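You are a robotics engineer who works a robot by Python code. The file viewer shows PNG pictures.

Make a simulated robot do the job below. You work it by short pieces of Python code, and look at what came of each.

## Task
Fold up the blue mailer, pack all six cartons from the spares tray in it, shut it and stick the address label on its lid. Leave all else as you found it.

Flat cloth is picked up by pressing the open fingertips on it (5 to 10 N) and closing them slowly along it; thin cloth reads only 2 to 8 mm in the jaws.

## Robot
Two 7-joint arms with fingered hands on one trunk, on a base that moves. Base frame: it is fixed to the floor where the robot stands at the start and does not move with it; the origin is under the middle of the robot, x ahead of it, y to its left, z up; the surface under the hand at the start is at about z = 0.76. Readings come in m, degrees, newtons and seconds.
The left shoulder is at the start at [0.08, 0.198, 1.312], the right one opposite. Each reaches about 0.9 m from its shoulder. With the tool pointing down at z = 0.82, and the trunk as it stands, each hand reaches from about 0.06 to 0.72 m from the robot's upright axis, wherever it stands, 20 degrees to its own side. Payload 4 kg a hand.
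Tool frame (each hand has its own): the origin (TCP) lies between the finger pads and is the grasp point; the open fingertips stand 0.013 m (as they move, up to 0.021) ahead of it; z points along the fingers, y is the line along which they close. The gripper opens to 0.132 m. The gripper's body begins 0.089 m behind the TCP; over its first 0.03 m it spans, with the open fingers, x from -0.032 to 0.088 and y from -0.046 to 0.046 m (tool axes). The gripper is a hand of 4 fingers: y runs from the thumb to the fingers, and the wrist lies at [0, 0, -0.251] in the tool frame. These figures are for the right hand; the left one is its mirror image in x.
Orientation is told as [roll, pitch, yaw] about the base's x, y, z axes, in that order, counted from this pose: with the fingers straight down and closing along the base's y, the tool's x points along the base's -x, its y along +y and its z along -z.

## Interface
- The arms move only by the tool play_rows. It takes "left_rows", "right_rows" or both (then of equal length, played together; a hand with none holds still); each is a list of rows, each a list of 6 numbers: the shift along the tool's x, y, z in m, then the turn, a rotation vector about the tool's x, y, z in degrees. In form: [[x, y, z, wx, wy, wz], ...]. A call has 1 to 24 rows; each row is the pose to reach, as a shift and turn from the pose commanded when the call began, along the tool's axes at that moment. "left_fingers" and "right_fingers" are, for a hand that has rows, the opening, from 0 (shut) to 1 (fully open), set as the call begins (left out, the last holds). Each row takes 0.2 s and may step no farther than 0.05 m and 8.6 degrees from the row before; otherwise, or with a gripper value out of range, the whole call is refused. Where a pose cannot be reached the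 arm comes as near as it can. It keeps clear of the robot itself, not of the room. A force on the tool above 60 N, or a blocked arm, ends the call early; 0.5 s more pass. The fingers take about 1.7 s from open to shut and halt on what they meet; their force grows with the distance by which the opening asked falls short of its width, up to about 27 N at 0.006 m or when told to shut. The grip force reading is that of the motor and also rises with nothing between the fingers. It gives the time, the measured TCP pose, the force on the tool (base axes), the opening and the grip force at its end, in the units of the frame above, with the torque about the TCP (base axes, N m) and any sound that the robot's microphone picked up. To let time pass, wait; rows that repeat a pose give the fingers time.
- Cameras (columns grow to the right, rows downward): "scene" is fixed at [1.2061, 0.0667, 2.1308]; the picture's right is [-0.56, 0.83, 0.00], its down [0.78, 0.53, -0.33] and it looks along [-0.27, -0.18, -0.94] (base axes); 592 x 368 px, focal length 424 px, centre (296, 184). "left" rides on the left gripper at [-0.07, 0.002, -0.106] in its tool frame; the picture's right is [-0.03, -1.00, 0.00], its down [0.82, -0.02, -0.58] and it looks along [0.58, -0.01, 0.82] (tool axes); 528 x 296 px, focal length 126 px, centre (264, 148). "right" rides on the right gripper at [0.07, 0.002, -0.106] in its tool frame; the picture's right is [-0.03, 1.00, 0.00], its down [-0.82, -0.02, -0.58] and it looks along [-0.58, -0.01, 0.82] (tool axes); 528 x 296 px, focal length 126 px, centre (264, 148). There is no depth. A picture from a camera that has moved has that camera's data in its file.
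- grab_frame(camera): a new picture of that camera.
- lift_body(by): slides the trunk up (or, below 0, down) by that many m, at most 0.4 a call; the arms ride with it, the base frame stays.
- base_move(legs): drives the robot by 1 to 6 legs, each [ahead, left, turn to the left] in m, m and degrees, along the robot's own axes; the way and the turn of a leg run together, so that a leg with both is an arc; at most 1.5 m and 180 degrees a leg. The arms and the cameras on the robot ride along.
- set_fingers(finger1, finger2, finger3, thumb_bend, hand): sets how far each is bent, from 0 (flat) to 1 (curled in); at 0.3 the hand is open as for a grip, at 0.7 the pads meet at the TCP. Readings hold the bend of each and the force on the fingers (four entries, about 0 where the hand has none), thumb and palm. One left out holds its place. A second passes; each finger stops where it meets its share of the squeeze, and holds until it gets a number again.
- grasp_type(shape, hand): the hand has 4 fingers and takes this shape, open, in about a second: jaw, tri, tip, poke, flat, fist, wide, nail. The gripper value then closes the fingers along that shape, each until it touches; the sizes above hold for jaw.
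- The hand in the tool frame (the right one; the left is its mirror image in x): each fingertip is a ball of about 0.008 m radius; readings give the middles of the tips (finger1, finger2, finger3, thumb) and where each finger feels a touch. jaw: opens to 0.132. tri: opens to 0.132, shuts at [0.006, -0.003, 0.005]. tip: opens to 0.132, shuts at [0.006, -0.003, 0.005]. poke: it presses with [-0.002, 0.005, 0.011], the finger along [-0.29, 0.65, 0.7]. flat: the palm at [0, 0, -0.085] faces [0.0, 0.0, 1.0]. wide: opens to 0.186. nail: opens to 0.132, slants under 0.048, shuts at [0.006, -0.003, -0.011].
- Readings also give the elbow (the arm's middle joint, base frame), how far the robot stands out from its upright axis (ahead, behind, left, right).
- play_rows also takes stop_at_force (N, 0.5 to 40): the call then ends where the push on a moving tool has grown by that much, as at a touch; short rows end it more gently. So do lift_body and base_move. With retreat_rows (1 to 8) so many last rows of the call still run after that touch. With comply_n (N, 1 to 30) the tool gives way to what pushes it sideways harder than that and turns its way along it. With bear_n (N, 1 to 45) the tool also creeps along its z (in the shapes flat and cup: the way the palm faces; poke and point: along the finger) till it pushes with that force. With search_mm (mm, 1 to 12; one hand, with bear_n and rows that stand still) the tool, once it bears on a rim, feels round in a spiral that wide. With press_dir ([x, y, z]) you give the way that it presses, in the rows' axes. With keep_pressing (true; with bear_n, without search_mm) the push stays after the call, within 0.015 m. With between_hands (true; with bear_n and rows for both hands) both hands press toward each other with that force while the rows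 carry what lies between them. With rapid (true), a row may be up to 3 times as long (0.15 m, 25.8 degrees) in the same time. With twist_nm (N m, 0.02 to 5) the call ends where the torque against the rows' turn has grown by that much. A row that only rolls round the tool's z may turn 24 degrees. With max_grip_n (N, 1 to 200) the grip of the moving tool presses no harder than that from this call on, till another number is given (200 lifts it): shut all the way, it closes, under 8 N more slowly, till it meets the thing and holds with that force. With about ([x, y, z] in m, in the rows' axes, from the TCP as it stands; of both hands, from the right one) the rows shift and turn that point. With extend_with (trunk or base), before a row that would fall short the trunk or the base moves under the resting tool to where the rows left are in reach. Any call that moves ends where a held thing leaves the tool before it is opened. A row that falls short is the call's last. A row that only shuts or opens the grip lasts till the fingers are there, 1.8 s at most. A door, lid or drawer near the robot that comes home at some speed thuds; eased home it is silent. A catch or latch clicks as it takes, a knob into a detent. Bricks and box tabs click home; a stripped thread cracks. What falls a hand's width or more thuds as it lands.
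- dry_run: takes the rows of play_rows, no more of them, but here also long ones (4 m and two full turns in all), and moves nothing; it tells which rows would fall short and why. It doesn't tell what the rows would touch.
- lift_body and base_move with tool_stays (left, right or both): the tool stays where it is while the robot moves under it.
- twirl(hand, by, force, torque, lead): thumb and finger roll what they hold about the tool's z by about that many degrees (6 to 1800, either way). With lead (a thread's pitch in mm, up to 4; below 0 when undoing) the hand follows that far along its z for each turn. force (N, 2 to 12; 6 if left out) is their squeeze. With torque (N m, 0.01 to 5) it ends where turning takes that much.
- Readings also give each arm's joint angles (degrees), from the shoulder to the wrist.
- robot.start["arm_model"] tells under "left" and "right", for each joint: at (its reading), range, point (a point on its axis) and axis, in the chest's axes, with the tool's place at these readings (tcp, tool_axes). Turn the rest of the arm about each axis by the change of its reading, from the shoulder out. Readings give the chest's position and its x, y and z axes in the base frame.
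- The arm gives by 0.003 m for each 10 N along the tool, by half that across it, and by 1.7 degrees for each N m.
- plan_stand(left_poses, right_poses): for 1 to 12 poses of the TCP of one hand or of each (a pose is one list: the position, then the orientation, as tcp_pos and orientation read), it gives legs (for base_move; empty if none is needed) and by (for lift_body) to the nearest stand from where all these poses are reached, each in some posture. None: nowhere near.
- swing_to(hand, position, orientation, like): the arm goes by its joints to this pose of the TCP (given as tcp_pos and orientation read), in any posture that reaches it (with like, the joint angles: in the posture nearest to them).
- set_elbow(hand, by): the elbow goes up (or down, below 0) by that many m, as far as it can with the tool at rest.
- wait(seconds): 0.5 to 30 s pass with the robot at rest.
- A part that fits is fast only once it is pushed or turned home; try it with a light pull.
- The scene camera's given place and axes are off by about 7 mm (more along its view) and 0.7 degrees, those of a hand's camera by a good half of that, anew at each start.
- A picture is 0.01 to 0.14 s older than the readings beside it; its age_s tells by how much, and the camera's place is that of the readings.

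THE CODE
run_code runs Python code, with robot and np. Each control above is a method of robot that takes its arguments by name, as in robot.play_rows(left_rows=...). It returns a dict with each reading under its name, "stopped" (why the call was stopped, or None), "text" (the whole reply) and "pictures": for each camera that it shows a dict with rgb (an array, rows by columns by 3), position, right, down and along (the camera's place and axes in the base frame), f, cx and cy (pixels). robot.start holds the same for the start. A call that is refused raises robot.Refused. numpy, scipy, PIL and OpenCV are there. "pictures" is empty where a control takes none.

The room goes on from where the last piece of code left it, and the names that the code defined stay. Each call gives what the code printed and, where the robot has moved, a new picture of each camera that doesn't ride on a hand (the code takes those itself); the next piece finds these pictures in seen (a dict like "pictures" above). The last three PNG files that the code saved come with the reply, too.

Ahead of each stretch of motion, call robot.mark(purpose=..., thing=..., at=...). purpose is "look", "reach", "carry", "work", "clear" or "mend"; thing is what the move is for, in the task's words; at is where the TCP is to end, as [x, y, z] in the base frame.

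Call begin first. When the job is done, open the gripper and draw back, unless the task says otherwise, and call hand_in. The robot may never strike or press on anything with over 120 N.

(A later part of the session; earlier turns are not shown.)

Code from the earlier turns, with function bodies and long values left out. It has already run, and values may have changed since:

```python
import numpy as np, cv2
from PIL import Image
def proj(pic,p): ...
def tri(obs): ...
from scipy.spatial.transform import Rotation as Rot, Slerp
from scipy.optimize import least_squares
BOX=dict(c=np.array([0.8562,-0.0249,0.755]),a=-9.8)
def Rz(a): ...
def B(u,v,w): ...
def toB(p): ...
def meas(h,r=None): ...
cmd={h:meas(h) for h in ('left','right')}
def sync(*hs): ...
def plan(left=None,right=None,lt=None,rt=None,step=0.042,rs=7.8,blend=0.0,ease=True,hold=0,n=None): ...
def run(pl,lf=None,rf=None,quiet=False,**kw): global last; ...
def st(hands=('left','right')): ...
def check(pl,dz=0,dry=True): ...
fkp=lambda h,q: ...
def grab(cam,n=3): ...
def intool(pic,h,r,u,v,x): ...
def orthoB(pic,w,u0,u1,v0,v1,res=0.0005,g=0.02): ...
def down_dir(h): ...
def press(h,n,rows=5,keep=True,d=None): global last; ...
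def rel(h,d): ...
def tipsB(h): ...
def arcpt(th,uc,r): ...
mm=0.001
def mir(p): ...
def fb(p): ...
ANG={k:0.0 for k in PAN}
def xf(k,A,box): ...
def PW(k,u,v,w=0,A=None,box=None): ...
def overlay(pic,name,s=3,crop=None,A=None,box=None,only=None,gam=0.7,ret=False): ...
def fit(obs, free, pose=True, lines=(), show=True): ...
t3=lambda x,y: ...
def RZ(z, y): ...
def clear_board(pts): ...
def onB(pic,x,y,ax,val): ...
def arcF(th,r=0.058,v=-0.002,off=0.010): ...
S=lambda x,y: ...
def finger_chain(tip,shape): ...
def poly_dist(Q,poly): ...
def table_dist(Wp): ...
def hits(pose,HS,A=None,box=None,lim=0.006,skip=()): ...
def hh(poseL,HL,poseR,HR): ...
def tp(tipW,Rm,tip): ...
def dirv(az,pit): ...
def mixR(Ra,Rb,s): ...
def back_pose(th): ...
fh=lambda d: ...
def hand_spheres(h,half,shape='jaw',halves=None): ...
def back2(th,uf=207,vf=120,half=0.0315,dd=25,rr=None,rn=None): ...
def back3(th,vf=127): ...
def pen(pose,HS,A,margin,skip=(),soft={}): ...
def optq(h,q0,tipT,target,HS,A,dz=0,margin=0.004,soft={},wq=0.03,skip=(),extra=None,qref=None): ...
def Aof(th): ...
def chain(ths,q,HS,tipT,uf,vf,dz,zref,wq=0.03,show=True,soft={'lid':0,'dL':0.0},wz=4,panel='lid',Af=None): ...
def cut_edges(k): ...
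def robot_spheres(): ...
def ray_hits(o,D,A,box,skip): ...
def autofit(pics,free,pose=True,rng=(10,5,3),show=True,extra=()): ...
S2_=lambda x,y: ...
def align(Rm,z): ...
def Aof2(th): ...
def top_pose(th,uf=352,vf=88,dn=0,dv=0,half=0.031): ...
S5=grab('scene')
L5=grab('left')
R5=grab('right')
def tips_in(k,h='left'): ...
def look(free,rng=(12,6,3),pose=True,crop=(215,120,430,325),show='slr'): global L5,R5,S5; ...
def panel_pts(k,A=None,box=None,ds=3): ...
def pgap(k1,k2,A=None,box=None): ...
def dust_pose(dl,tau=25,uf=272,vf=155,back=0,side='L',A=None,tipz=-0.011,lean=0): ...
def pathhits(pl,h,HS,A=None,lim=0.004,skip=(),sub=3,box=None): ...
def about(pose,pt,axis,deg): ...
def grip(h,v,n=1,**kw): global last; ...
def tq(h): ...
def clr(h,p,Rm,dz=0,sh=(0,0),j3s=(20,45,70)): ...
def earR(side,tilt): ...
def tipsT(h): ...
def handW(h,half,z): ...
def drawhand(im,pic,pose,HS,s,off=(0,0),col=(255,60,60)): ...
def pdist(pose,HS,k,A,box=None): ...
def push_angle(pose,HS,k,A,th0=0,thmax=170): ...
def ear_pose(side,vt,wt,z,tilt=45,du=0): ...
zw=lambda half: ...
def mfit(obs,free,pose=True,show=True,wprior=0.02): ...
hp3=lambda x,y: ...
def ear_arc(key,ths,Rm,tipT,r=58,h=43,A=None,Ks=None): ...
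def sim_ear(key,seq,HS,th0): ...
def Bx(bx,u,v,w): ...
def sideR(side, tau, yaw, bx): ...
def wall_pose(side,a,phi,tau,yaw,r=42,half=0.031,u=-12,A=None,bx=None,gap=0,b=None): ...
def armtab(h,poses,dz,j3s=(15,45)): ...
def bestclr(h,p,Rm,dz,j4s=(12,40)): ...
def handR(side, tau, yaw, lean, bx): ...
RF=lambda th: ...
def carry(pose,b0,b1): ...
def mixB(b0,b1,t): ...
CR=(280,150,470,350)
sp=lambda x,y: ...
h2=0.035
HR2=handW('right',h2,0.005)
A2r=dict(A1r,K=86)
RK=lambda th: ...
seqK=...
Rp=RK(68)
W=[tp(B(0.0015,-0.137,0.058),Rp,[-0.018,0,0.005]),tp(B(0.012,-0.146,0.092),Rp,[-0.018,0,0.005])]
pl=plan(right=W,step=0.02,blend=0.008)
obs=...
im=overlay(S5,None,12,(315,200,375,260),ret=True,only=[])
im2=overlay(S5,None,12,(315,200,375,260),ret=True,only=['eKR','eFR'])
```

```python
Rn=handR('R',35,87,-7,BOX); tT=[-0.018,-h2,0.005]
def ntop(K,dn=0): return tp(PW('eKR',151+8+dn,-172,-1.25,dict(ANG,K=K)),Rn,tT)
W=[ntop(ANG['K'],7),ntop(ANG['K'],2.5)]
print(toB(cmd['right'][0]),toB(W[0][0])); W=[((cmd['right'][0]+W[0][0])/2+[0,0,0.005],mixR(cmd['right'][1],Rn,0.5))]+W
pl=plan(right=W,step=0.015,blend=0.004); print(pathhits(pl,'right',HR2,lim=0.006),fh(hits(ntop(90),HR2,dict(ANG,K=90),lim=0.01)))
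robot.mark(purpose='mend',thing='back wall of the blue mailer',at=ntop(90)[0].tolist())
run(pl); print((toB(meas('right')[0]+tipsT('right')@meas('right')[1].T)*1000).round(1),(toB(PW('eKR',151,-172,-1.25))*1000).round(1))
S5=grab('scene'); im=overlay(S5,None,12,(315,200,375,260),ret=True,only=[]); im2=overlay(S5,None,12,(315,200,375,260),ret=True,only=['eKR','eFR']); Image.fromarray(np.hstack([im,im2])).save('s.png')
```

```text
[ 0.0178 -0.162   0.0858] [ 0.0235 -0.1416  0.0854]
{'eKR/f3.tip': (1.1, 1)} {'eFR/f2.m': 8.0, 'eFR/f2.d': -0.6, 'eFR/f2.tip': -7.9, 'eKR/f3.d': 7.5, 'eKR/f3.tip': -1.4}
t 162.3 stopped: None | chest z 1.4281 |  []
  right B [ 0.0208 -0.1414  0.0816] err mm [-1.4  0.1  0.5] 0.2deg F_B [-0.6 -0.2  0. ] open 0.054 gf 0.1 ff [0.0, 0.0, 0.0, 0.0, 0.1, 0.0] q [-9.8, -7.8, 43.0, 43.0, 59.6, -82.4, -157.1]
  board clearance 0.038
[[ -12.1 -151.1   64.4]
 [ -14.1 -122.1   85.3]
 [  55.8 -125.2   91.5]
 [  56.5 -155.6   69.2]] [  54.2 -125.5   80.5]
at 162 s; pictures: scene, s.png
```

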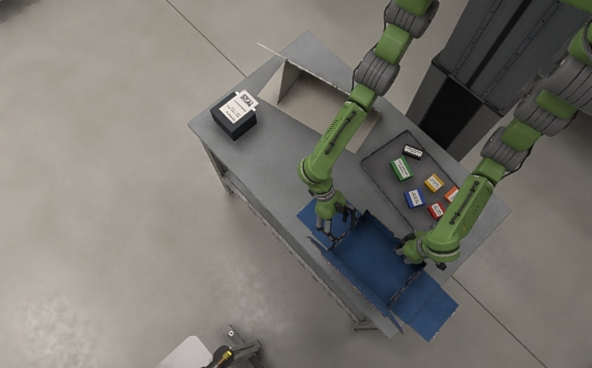

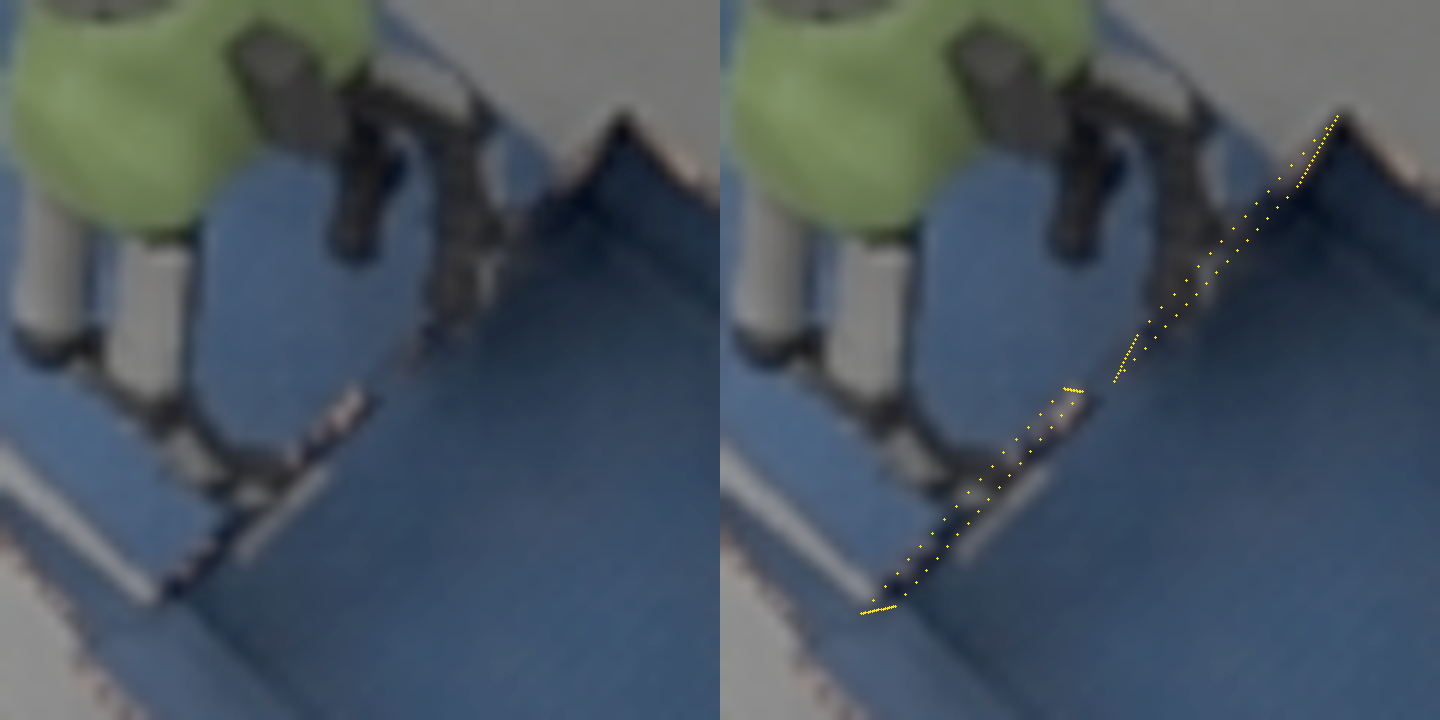

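```python
def ntop(K,dn,lean): return tp(PW('eKR',151+8+dn,-172,-0.3,dict(ANG,K=K)),handR('R',35,87,lean,BOX),tT)
K0=ANG['K']; W=[ntop(K0,-2,-5),ntop(K0+3,-2.5,-2),ntop(K0+8,-2.5,2),ntop(86,-2.5,5),ntop(90,-2.5,6),ntop(90,-2.5,6)]
for w,K in zip(W,(K0,K0+3,K0+8,86,90)): print(fh(hits(w,HR2,dict(ANG,K=K),lim=0.006)))
run({'right':W}); print((toB(meas('right')[0]+tipsT('right')@meas('right')[1].T)*1000).round(1)); ANG['K']=89
look(None,crop=CR,show='sr')
```

```text
{'eKR/f3.tip': -3.3}
{'eKR/f3.d': 5.4, 'eKR/f3.tip': -3.8}
{'eKR/f3.d': 4.8, 'eKR/f3.tip': -3.8}
{'eKR/f3.d': 4.2, 'eKR/f3.tip': -3.8}
{'eFR/f2.tip': 5.0, 'eKR/f3.d': 3.8, 'eKR/f3.tip': -3.8}
t 164.0 stopped: None | chest z 1.4281 |  []
  right B [-0.0001 -0.1409  0.0771] err mm [ 3.6 -0.2  3.5] 1.1deg F_B [1.9 1.2 7.7] open 0.0546 gf 0.1 ff [0.0, 0.1, 7.3, 0.1, 0.0, 0.0] q [-9.4, -2.6, 42.7, 35.3, 63.9, -92.2, -148.3]
  board clearance 0.056
[[ -35.9 -150.4   67. ]
 [ -33.3 -121.5   88.1]
 [  38.1 -125.6   79.3]
 [  32.2 -155.    57.4]]
at 164 s; pictures: scene, s.png, r.png
```

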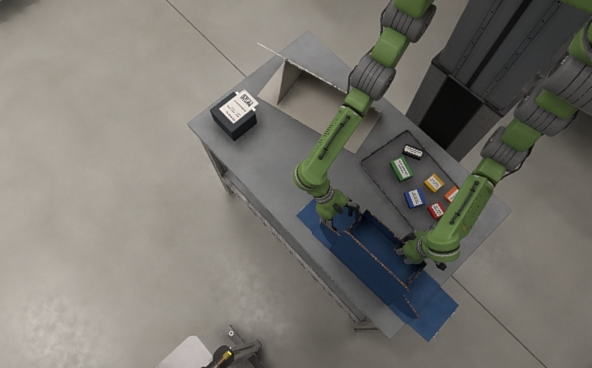

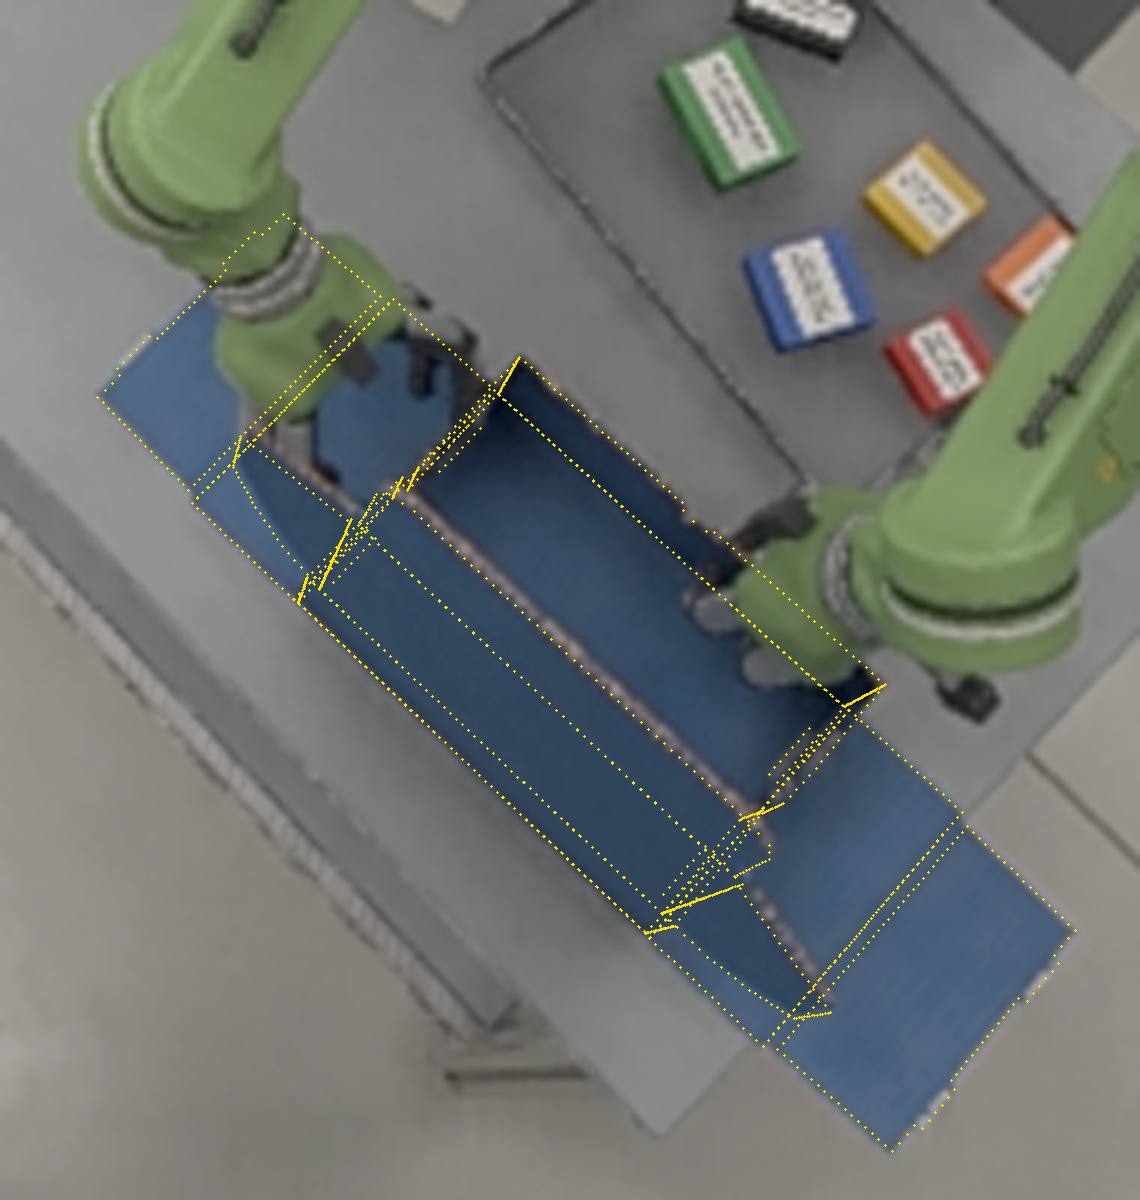

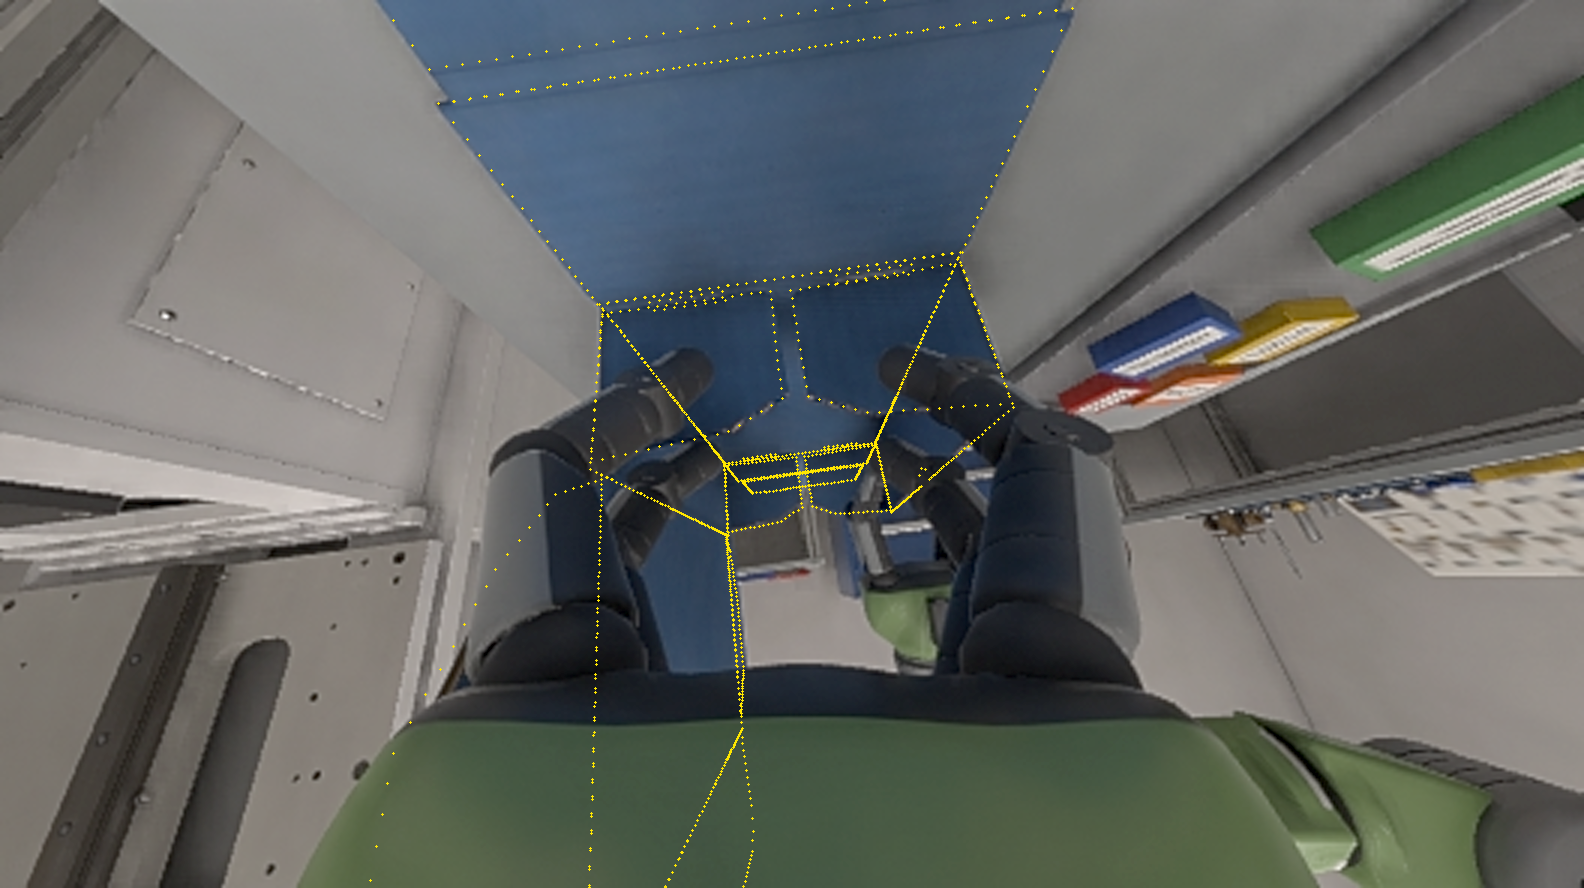

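```python
hw=0.031; HR=handW('right',hw,0.005); tU=np.array([-0.018,hw,0.005]); FLAT=dict(BOX)
Rs=handR('R',45,86,0,BOX)
W=[(cmd['right'][0]+Rz(BOX['a'])@np.array([0.003,-0.012,0.02]),mixR(cmd['right'][1],Rs,0.2)),tp(B(-0.014,-0.255,0.092),Rs,tU),tp(B(-0.014,-0.303,0.066),Rs,tU),tp(B(-0.014,-0.300,0.044),Rs,tU)]
pr=plan(right=W,step=0.036,blend=0.012); n=len(pr['right']); print(pathhits(pr,'right',HR,lim=0.008),[tuple((toB(p+Rm@tU)*1000).round(0).tolist()) for p,Rm in pr['right']])
sync('left'); hold1=(cmd['left'][0]+[0,0,0.0015],cmd['left'][1]); pv=B(0,0.126,-0.0025); ax=Rz(BOX['a'])@np.array([1.,0,0])
roll=lambda d:about(hold1,pv,ax,-d)
rl=[0]*(n-2)+[1,3.5,7,10.5,12]; pl={'right':pr['right']+[pr['right'][-1]]*3,'left':[roll(d) for d in rl]}; check(pl)
```

```text
{'eKR/f3.tip': (2.0, 0)} [(-30.0, -132.0, 100.0), (-26.0, -163.0, 101.0), (-22.0, -194.0, 98.0), (-18.0, -226.0, 95.0), (-14.0, -256.0, 90.0), (-14.0, -284.0, 76.0), (-14.0, -301.0, 58.0), (-14.0, -300.0, 44.0)]
right 11 rows; ik err [4.438 1.846 0.032] q end [  19.   30.  -12.   50.   73. -104. -172.]
left 11 rows; ik err [0.001 0.    0.306] q end [  20.   -8.   11.   85.   62. -118. -158.]
right hand would fall short: row 8, 9, 10, 11 (row 8: joint 7 at its end (1 is at the shoulder); short by 0.008 m and 0.0 degrees; another posture of the arm reaches the last pose; with extend_with the robot looks for a place from which the rows are in reach)
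left fingertips at the last pose, as now bent (base frame): [[0.811, 0.231, 0.81], [0.805, 0.198, 0.824], [0.817, 0.196, 0.824], [0.824, 0.229, 0.809]]
right fingertips at the last pose, as now bent (base frame): [[0.807, -0.17, 0.781], [0.813, -0.145, 0.806], [0.883, -0.162, 0.803], [0.873, -0.187, 0.777]]
at 164 s; pictures: scene
```

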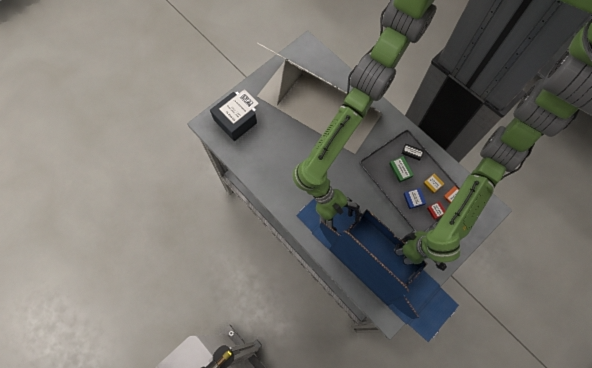

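```python
def rollT(rho,side='R',bx=None):
    bx=bx or BOX; s=1 if side=='L' else -1; pv=Bx(bx,0,-s*0.126,-0.0025); Q=Rot.from_rotvec(np.radians(s*rho)*(Rz(bx['a'])@np.array([1.,0,0]))).as_matrix(); return pv,Q
def unroll(pose,rho,side='R'): pv,Q=rollT(rho,side); return (pv+Q.T@(pose[0]-pv),Q.T@pose[1])
def wpose(side,rho,a,phi,tau,yaw,r=42,half=0.031,u=-12,gap=0,lean=0,b=None,HS=None):
    s=1 if side=='L' else -1; A=dict(ANG); b=phi/2 if b is None else b; A.update({'A'+side:a,'B'+side:b,'C'+side:phi-b}); k='C'+side
    Rm=handR(side,tau,yaw,lean,BOX); tipT=np.array([0.018*s,half,0.005]); pv,Q=rollT(rho,side); HS=HS or handW('left' if s>0 else 'right',half,0.005)
    for g in np.arange(0,25,0.5):
        ps=tp(pv+Q@(PW(k,u,s*(208.5+r),-10.5-g,A,BOX)-pv),Rm,tipT); d,n,loc=pdist(unroll(ps,rho,side),HS,k,A)
        if d>-0.0008: break
    ps=tp(pv+Q@(PW(k,u,s*(208.5+r),-10.5-g-gap,A,BOX)-pv),Rm,tipT)
    return ps,A,(g,str(n))
for yaw in (74,64):
  print('yaw',yaw)
  for w in ((22,-3,0,56,yaw),(17,10,10,54,yaw),(10,28,15,50,yaw),(0,52,20,42,yaw),(0,66,22,35,yaw-4),(0,80,24,28,yaw-12),(0,90,30,20,48),(0,90,50,12,30),(0,90,70,5,14),(0,90,90,0,2),(0,90,135,0,0)):
    ps,A,c=wpose('R',*w); print(w,(toB(ps[0]+ps[1]@tU)*1000).round(0),c,fh(hits(unroll(ps,w[0]),HR,A,lim=0.008,skip=('CR','table'))),bestclr('right',*ps,0,j4s=(35,)))
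  print('pass',bestclr('right',*tp(B(-0.012,-0.288,0.10),handR('R',50,yaw,0,BOX),tU),0,j4s=(15,35,)))
```

```text
yaw 74
(22, -3, 0, 56, 74) [ -12. -233.  109.] (np.float64(17.0), 'f2.m') {} [(37, [15, 13, 20, 35, 88, -109, -156])]
(17, 10, 10, 54, 74) [ -12. -231.  124.] (np.float64(5.5), 'f2.m') {} [(41, [14, 6, 30, 35, 87, -110, -152])]
(10, 28, 15, 50, 74) [ -12. -220.  122.] (np.float64(0.0), 'f2.tip') {} [(44, [11, 2, 37, 35, 83, -107, -150])]
(0, 52, 20, 42, 74) [ -12. -199.  102.] (np.float64(0.0), 'f2.tip') {} [(47, [5, -2, 42, 35, 73, -99, -149])]
(0, 66, 22, 35, 70) [ -12. -170.  117.] (np.float64(0.0), 'f2.tip') {} [(62, [-2, -9, 53, 35, 65, -97, -137])]
(0, 80, 24, 28, 62) [ -12. -139.  125.] (np.float64(0.0), 'f2.tip') {} [(75, [-9, -13, 60, 35, 57, -95, -120])]
(0, 90, 30, 20, 48) [ -12. -112.  124.] (np.float64(0.0), 'f2.tip') {} [(84, [-17, -13, 62, 35, 48, -95, -97])]
(0, 90, 50, 12, 30) [-12. -98. 117.] (np.float64(0.0), 'f2.tip') {} [(88, [-23, -13, 63, 35, 41, -97, -70])]
(0, 90, 70, 5, 14) [-12. -86. 106.] (np.float64(0.0), 'f2.tip') {} [(92, [-29, -9, 59, 35, 35, -99, -46])]
(0, 90, 90, 0, 2) [-12. -79.  91.] (np.float64(0.0), 'f1.tip') {} [(93, [-33, -5, 54, 35, 31, -101, -28])]
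(0, 90, 135, 0, 0) [-12. -83.  56.] (np.float64(0.0), 'f2.tip') {'AR/f3.tip': 7.9, 'AR/f4.tip': 7.9} [(79, [-33, -1, 46, 35, 29, -95, -29])]
pass [(63, [20, 12, 36, 15, 79, -105, -164]), (42, [20, 14, 20, 35, 82, -112, -156])]
yaw 64
(22, -3, 0, 56, 64) [ -12. -234.  106.] (np.float64(20.0), 'f2.m') {} [(33, [15, 13, 19, 35, 88, -109, -147])]
(17, 10, 10, 54, 64) [ -12. -232.  122.] (np.float64(7.5), 'f2.m') {} [(37, [15, 6, 30, 35, 87, -110, -143])]
(10, 28, 15, 50, 64) [ -12. -221.  122.] (np.float64(1.0), 'f2.m') {} [(40, [12, 1, 37, 35, 83, -107, -141])]
(0, 52, 20, 42, 64) [ -12. -199.  102.] (np.float64(0.0), 'f2.tip') {} [(44, [6, -3, 42, 35, 73, -99, -139])]
(0, 66, 22, 35, 60) [ -12. -170.  117.] (np.float64(0.0), 'f2.tip') {} [(59, [-1, -11, 54, 35, 65, -97, -127])]
(0, 80, 24, 28, 52) [ -12. -139.  125.] (np.float64(0.0), 'f2.tip') {} [(72, [-9, -14, 61, 35, 57, -94, -111])]
(0, 90, 30, 20, 48) [ -12. -112.  124.] (np.float64(0.0), 'f2.tip') {} [(84, [-17, -13, 62, 35, 48, -95, -97])]
(0, 90, 50, 12, 30) [-12. -98. 117.] (np.float64(0.0), 'f2.tip') {} [(88, [-23, -13, 63, 35, 41, -97, -70])]
(0, 90, 70, 5, 14) [-12. -86. 106.] (np.float64(0.0), 'f2.tip') {} [(92, [-29, -9, 59, 35, 35, -99, -46])]
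(0, 90, 90, 0, 2) [-12. -79.  91.] (np.float64(0.0), 'f1.tip') {} [(93, [-33, -5, 54, 35, 31, -101, -28])]
(0, 90, 135, 0, 0) [-12. -83.  56.] (np.float64(0.0), 'f2.tip') {'AR/f3.tip': 7.9, 'AR/f4.tip': 7.9} [(79, [-33, -1, 46, 35, 29, -95, -29])]
pass [(59, [20, 11, 36, 15, 79, -106, -155]), (38, [20, 13, 21, 35, 82, -112, -147])]
at 164 s; pictures: none, as the robot has not moved
```

```python
Rs=handR('R',51,74,0,BOX)
W=[(cmd['right'][0]+Rz(BOX['a'])@np.array([0.003,-0.01,0.02]),mixR(cmd['right'][1],Rs,0.1)),tp(B(-0.016,-0.2,0.112),mixR(cmd['right'][1],Rs,0.55),tU),tp(B(-0.012,-0.292,0.102),Rs,tU)]
pr=plan(right=W,step=0.036,blend=0.012); n=len(pr['right'])
rl=[0]*(n-3)+[0.7,3,7,12,17,20.5,22]; pl={'right':pr['right']+[pr['right'][-1]]*4,'left':[roll(d) for d in rl]}; check(pl)
for ps,d in zip(pl['right'],rl): print(d,fh(hits(unroll(ps,d),HR,lim=0.012,skip=('table',))),end=' ')
robot.mark(purpose='reach',thing='right side flap of the blue mailer',at=W[-1][0].tolist())
run(pl)
# box model that can be tipped about its far side crease
_xf=xf; TIP=dict(rho=0,side='R')
def xf(k,A,box):
    Rk,t=_xf(k,A,box)
    if TIP['rho']: pv,Q=rollT(TIP['rho'],TIP['side'],box); return Q@Rk,pv+Q@(t-pv)
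    return Rk,t
TIP['rho']=22; ANG.update(AL=22,AR=-3); look(None,crop=CR)
```

```text
right 11 rows; ik err [0.002 0.001 0.054] q end [  21.   13.   30.   22.   81. -109. -162.]
left 11 rows; ik err [0.001 0.001 0.306] q end [  28.   -4.   11.   79.   75. -126. -160.]
every row is in reach
left fingertips at the last pose, as now bent (base frame): [[0.813, 0.24, 0.819], [0.808, 0.211, 0.839], [0.819, 0.209, 0.839], [0.826, 0.239, 0.818]]
right fingertips at the last pose, as now bent (base frame): [[0.803, -0.157, 0.838], [0.816, -0.137, 0.865], [0.882, -0.162, 0.85], [0.866, -0.182, 0.822]]
0 {} 0 {} 0 {} 0 {} 0.7 {} 3 {} 7 {} 12 {} 17 {} 20.5 {} 22 {} t 166.7 stopped: None | chest z 1.4279 |  []
  right B [ 0.0123 -0.3103  0.0841] err mm [-0.5  1.9 -1. ] 0.2deg F_B [0.3 0.3 0.3] open 0.0538 gf 0.1 ff [0.0, 0.0, 0.0, 0.1, 0.0, 0.1] q [20.5, 11.4, 31.0, 23.2, 81.5, -109.1, -161.1]
  left B [-0.0805  0.066   0.0698] err mm [ 0.2 -1.  -1.1] 0.4deg F_B [0.3 0.3 0. ] open 0.0031 gf 26.9 ff [26.3, 20.7, 20.8, 0.0, 26.1, 0.0] q [27.9, -4.6, 11.2, 79.4, 74.5, -125.9, -160.8]
  board clearance 0.052
at 167 s; pictures: scene, s.png, l.png, r.png
```

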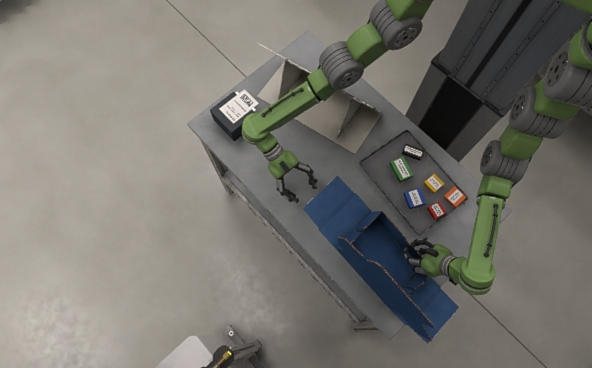

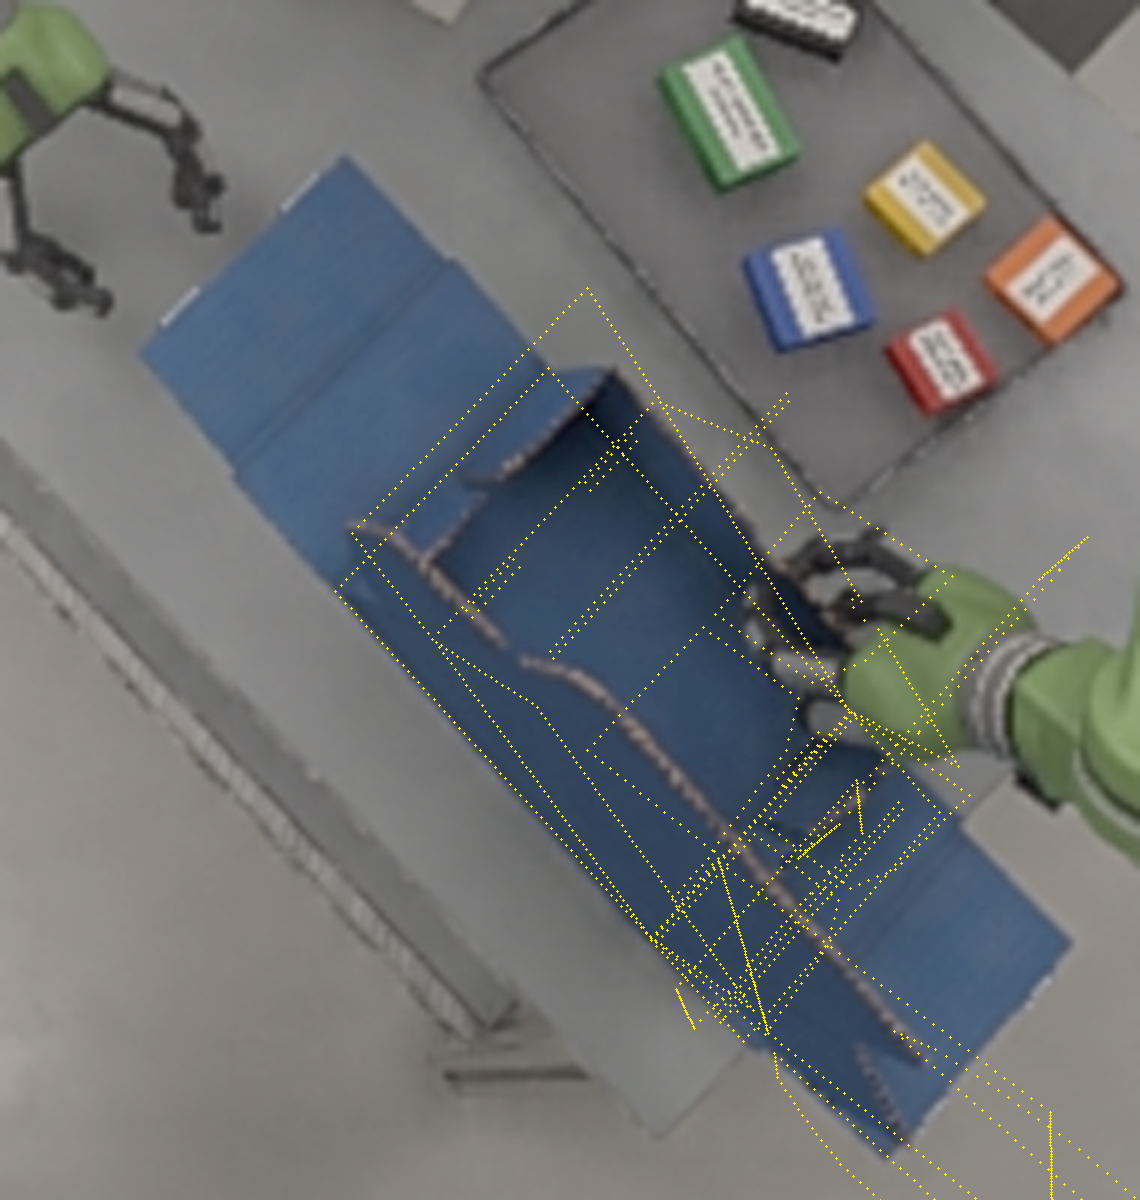

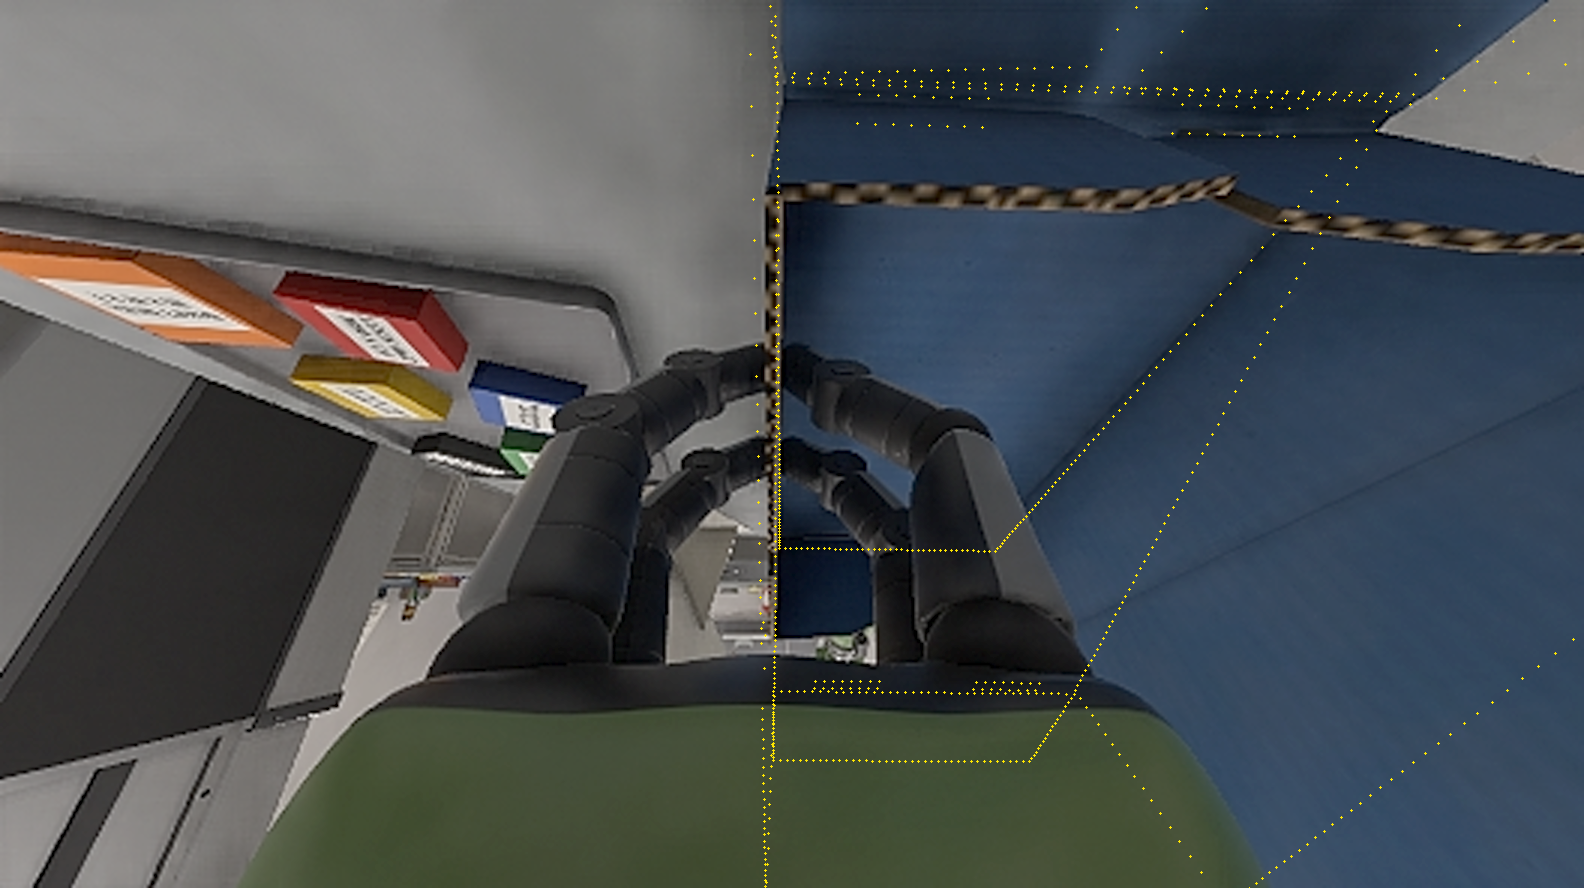

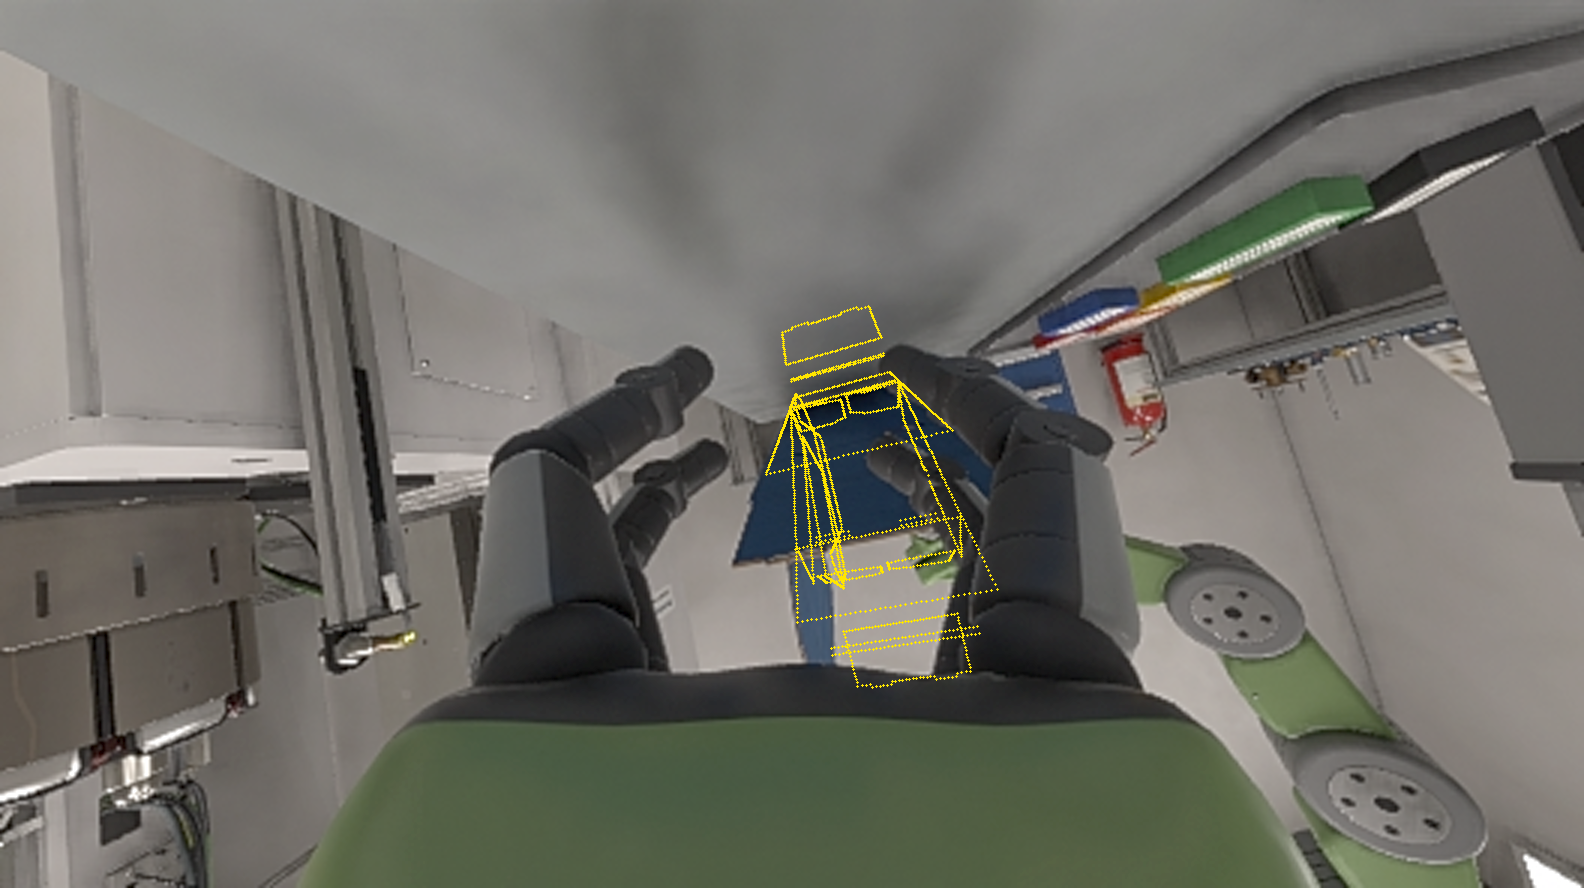

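```python
def xf(k,A,box):
    Rk,t=_xf(k,A,box)
    if TIP['rho'] and k=='base': pv,Q=rollT(TIP['rho'],TIP['side'],box); return Q@Rk,pv+Q@(t-pv)
    return Rk,t
obs=[(S5,sp(345,155),'CR',-75.5,-281),(S5,sp(138,354),'CR',75.5,-281),(S5,sp(457,261),'AR',-82,-202),(S5,sp(233,477),'AR',82,-202),(R5,hp3(733,564),'CR',75.5,-281),(S5,sp(613,370),'F',-156.5,-123),(S5,sp(1073,942),'CL',-75.5,281),(S5,sp(889,1159),'CL',75.5,281),(S5,sp(350,524),'dR',288,-181),(S5,sp(905,1140),'dL',288,181),(L5,hp3(1378,131),'AL',82,126)]
mfit(obs,['AR','CR','AL','K'])
overlay(S5,'s.png',6,CR); overlay(R5,'r.png',5,(180,80,380,240))
```

```text
box [0.8874 0.141  0.7615] -12.39 {'AR': 7.0, 'CR': -27.5, 'AL': 32.0, 'K': 88.8} [ 0.7  0.9  1.9  1.2  1.8  0.5  0.8  2.5 14.6  1.9  0.7]
at 167 s; pictures: s.png, r.png
```

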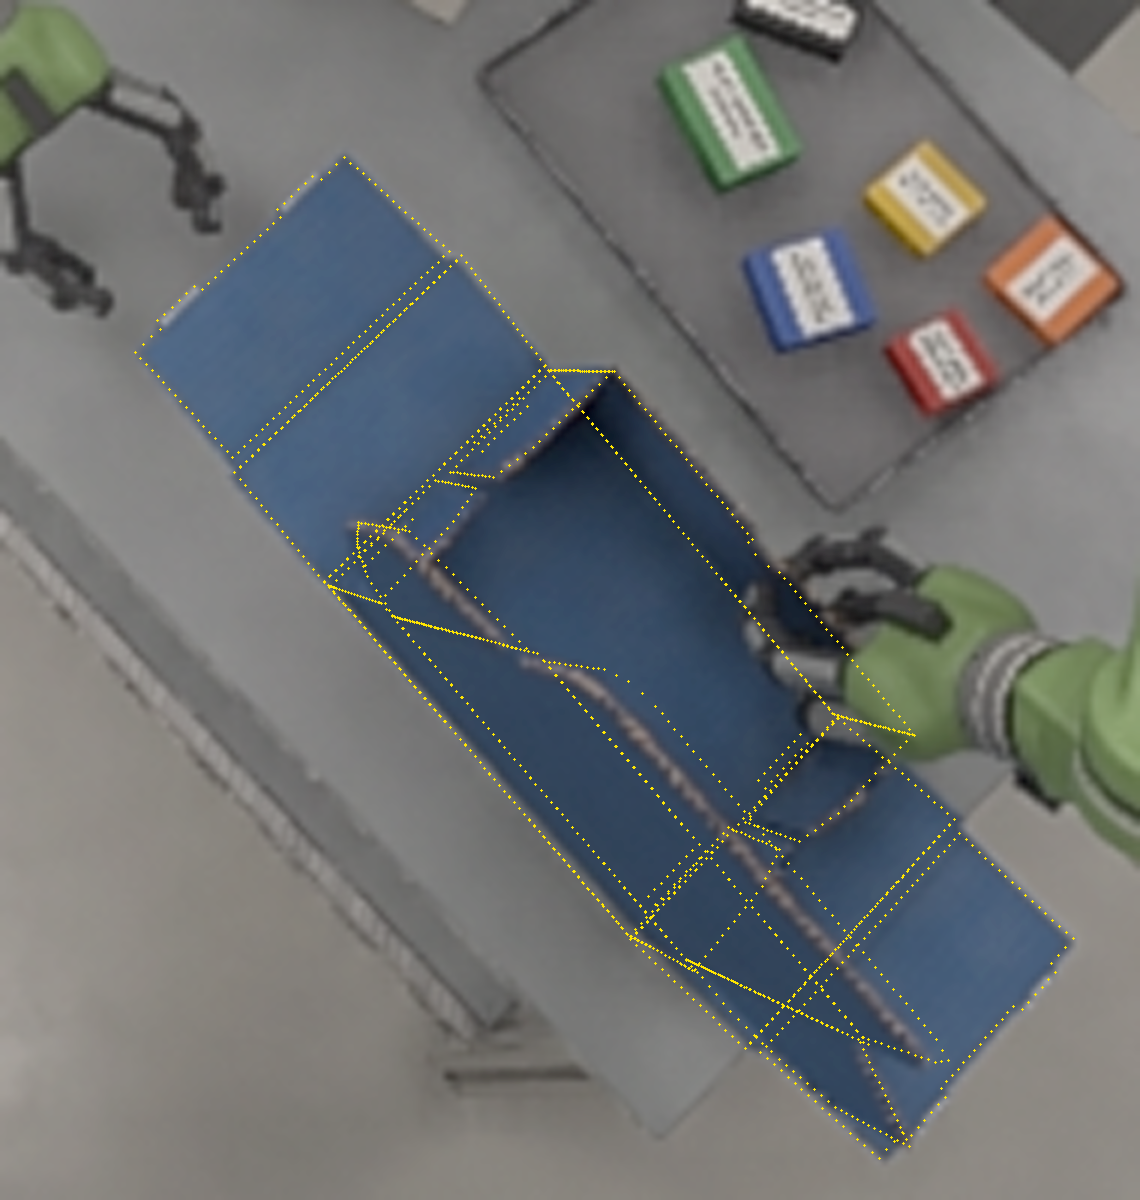

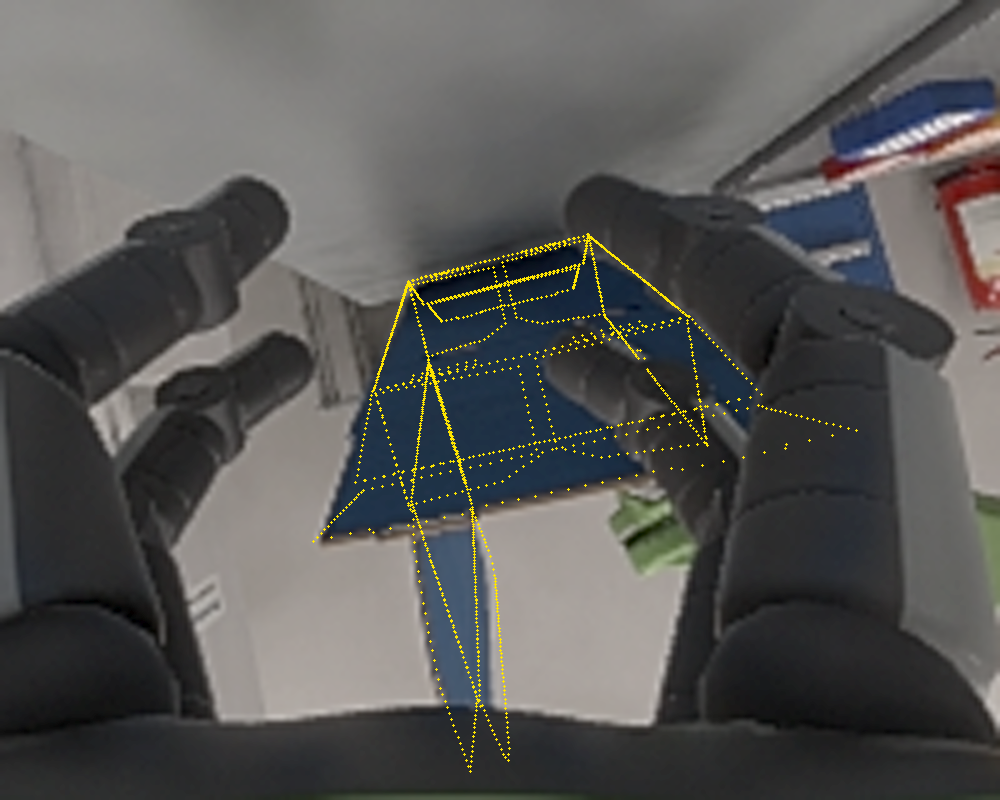

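```python
TIP.update(pitch=0,dz=0)
def xf(k,A,box):
    Rk,t=_xf(k,A,box)
    if k=='base' and (TIP['rho'] or TIP['pitch'] or TIP['dz']):
        pv,Q=rollT(TIP['rho'],TIP['side'],box); Q=Q@Rot.from_rotvec(np.radians(TIP['pitch'])*(Rz(box['a'])@np.array([0,1.,0]))).as_matrix(); return Q@Rk,pv+Q@(t-pv)+[0,0,TIP['dz']*mm]
    return Rk,t
def mfit6(obs,free,tipfree=('rho','pitch','dz'),wp=0.1):
    A_in=dict(ANG); b_in=dict(BOX); T_in=dict(TIP); n=len(tipfree)
    def un(x):
        A=dict(A_in); A.update(zip(free,x[3+n:])); TIP.update(zip(tipfree,x[3:3+n])); return A,dict(c=b_in['c']+np.r_[x[:2]*mm,0],a=b_in['a']+x[2])
    def res(x):
        A,bx=un(x); r=[]
        for pic,px,k,u,v in obs:
            Pw=PW(k,u,v,0,A,bx); sig=np.hypot(0.5,pic['f']*0.0012/((Pw-pic['position'])@pic['along'])); r.append((proj(pic,Pw)-px)/sig)
        return np.array(r)
    x0=np.r_[0,0,0,[T_in[k]+1e-3 for k in tipfree],[ANG[k] for k in free]]
    s=least_squares(lambda x:np.r_[res(x).ravel(),(x-x0)*wp],x0,loss='soft_l1',diff_step=None)
    r=np.linalg.norm(res(s.x),axis=1).round(1); A,bx=un(s.x); ANG.update({k:float(v) for k,v in A.items()}); BOX.update(bx)
    print('box',BOX['c'],round(BOX['a'],2),{k:round(float(TIP[k]),1) for k in tipfree},{k:round(ANG[k],1) for k in free},r)
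BOX.update(FLAT); ANG.update(AR=-2,CR=-1,AL=22,K=89)
obs[8]=(S5,sp(350,524),'dR',228,-181); obs+=[(L5,hp3(783,100),'AL',-82,126),(S5,sp(648,948),'AL',82,126)][:1]
mfit6(obs,['AR','CR','AL','K'],wp=0.15)
print(toB(tri([(S5,*sp(138,354)),(R5,*hp3(733,564))])[0]),toB(PW('CR',75.5,-281,0)),toB(PW('CR',-12,-281,0)),toB(PW('base',81,126,-2.5)),toB(PW('base',-81,126,-2.5)))
overlay(S5,'s.png',6,CR); overlay(R5,'r.png',5,(180,80,380,240)); overlay(L5,'l.png')
```

```text
box [0.8846 0.1444 0.7615] -11.67 {'rho': 20.6, 'pitch': 1.8, 'dz': 3.5} {'AR': 4.1, 'CR': -15.4, 'AL': 22.7, 'K': 88.8} [0.8 1.5 1.7 1.1 1.8 0.3 0.8 1.8 0.4 1.6 1.6 1.2]
[ 0.0748 -0.2531  0.1366] [ 0.0753 -0.2563  0.136 ] [-0.0122 -0.2554  0.1385] [ 0.081   0.1251 -0.0014] [-0.081   0.1269  0.0033]
at 167 s; pictures: s.png, r.png, l.png
```

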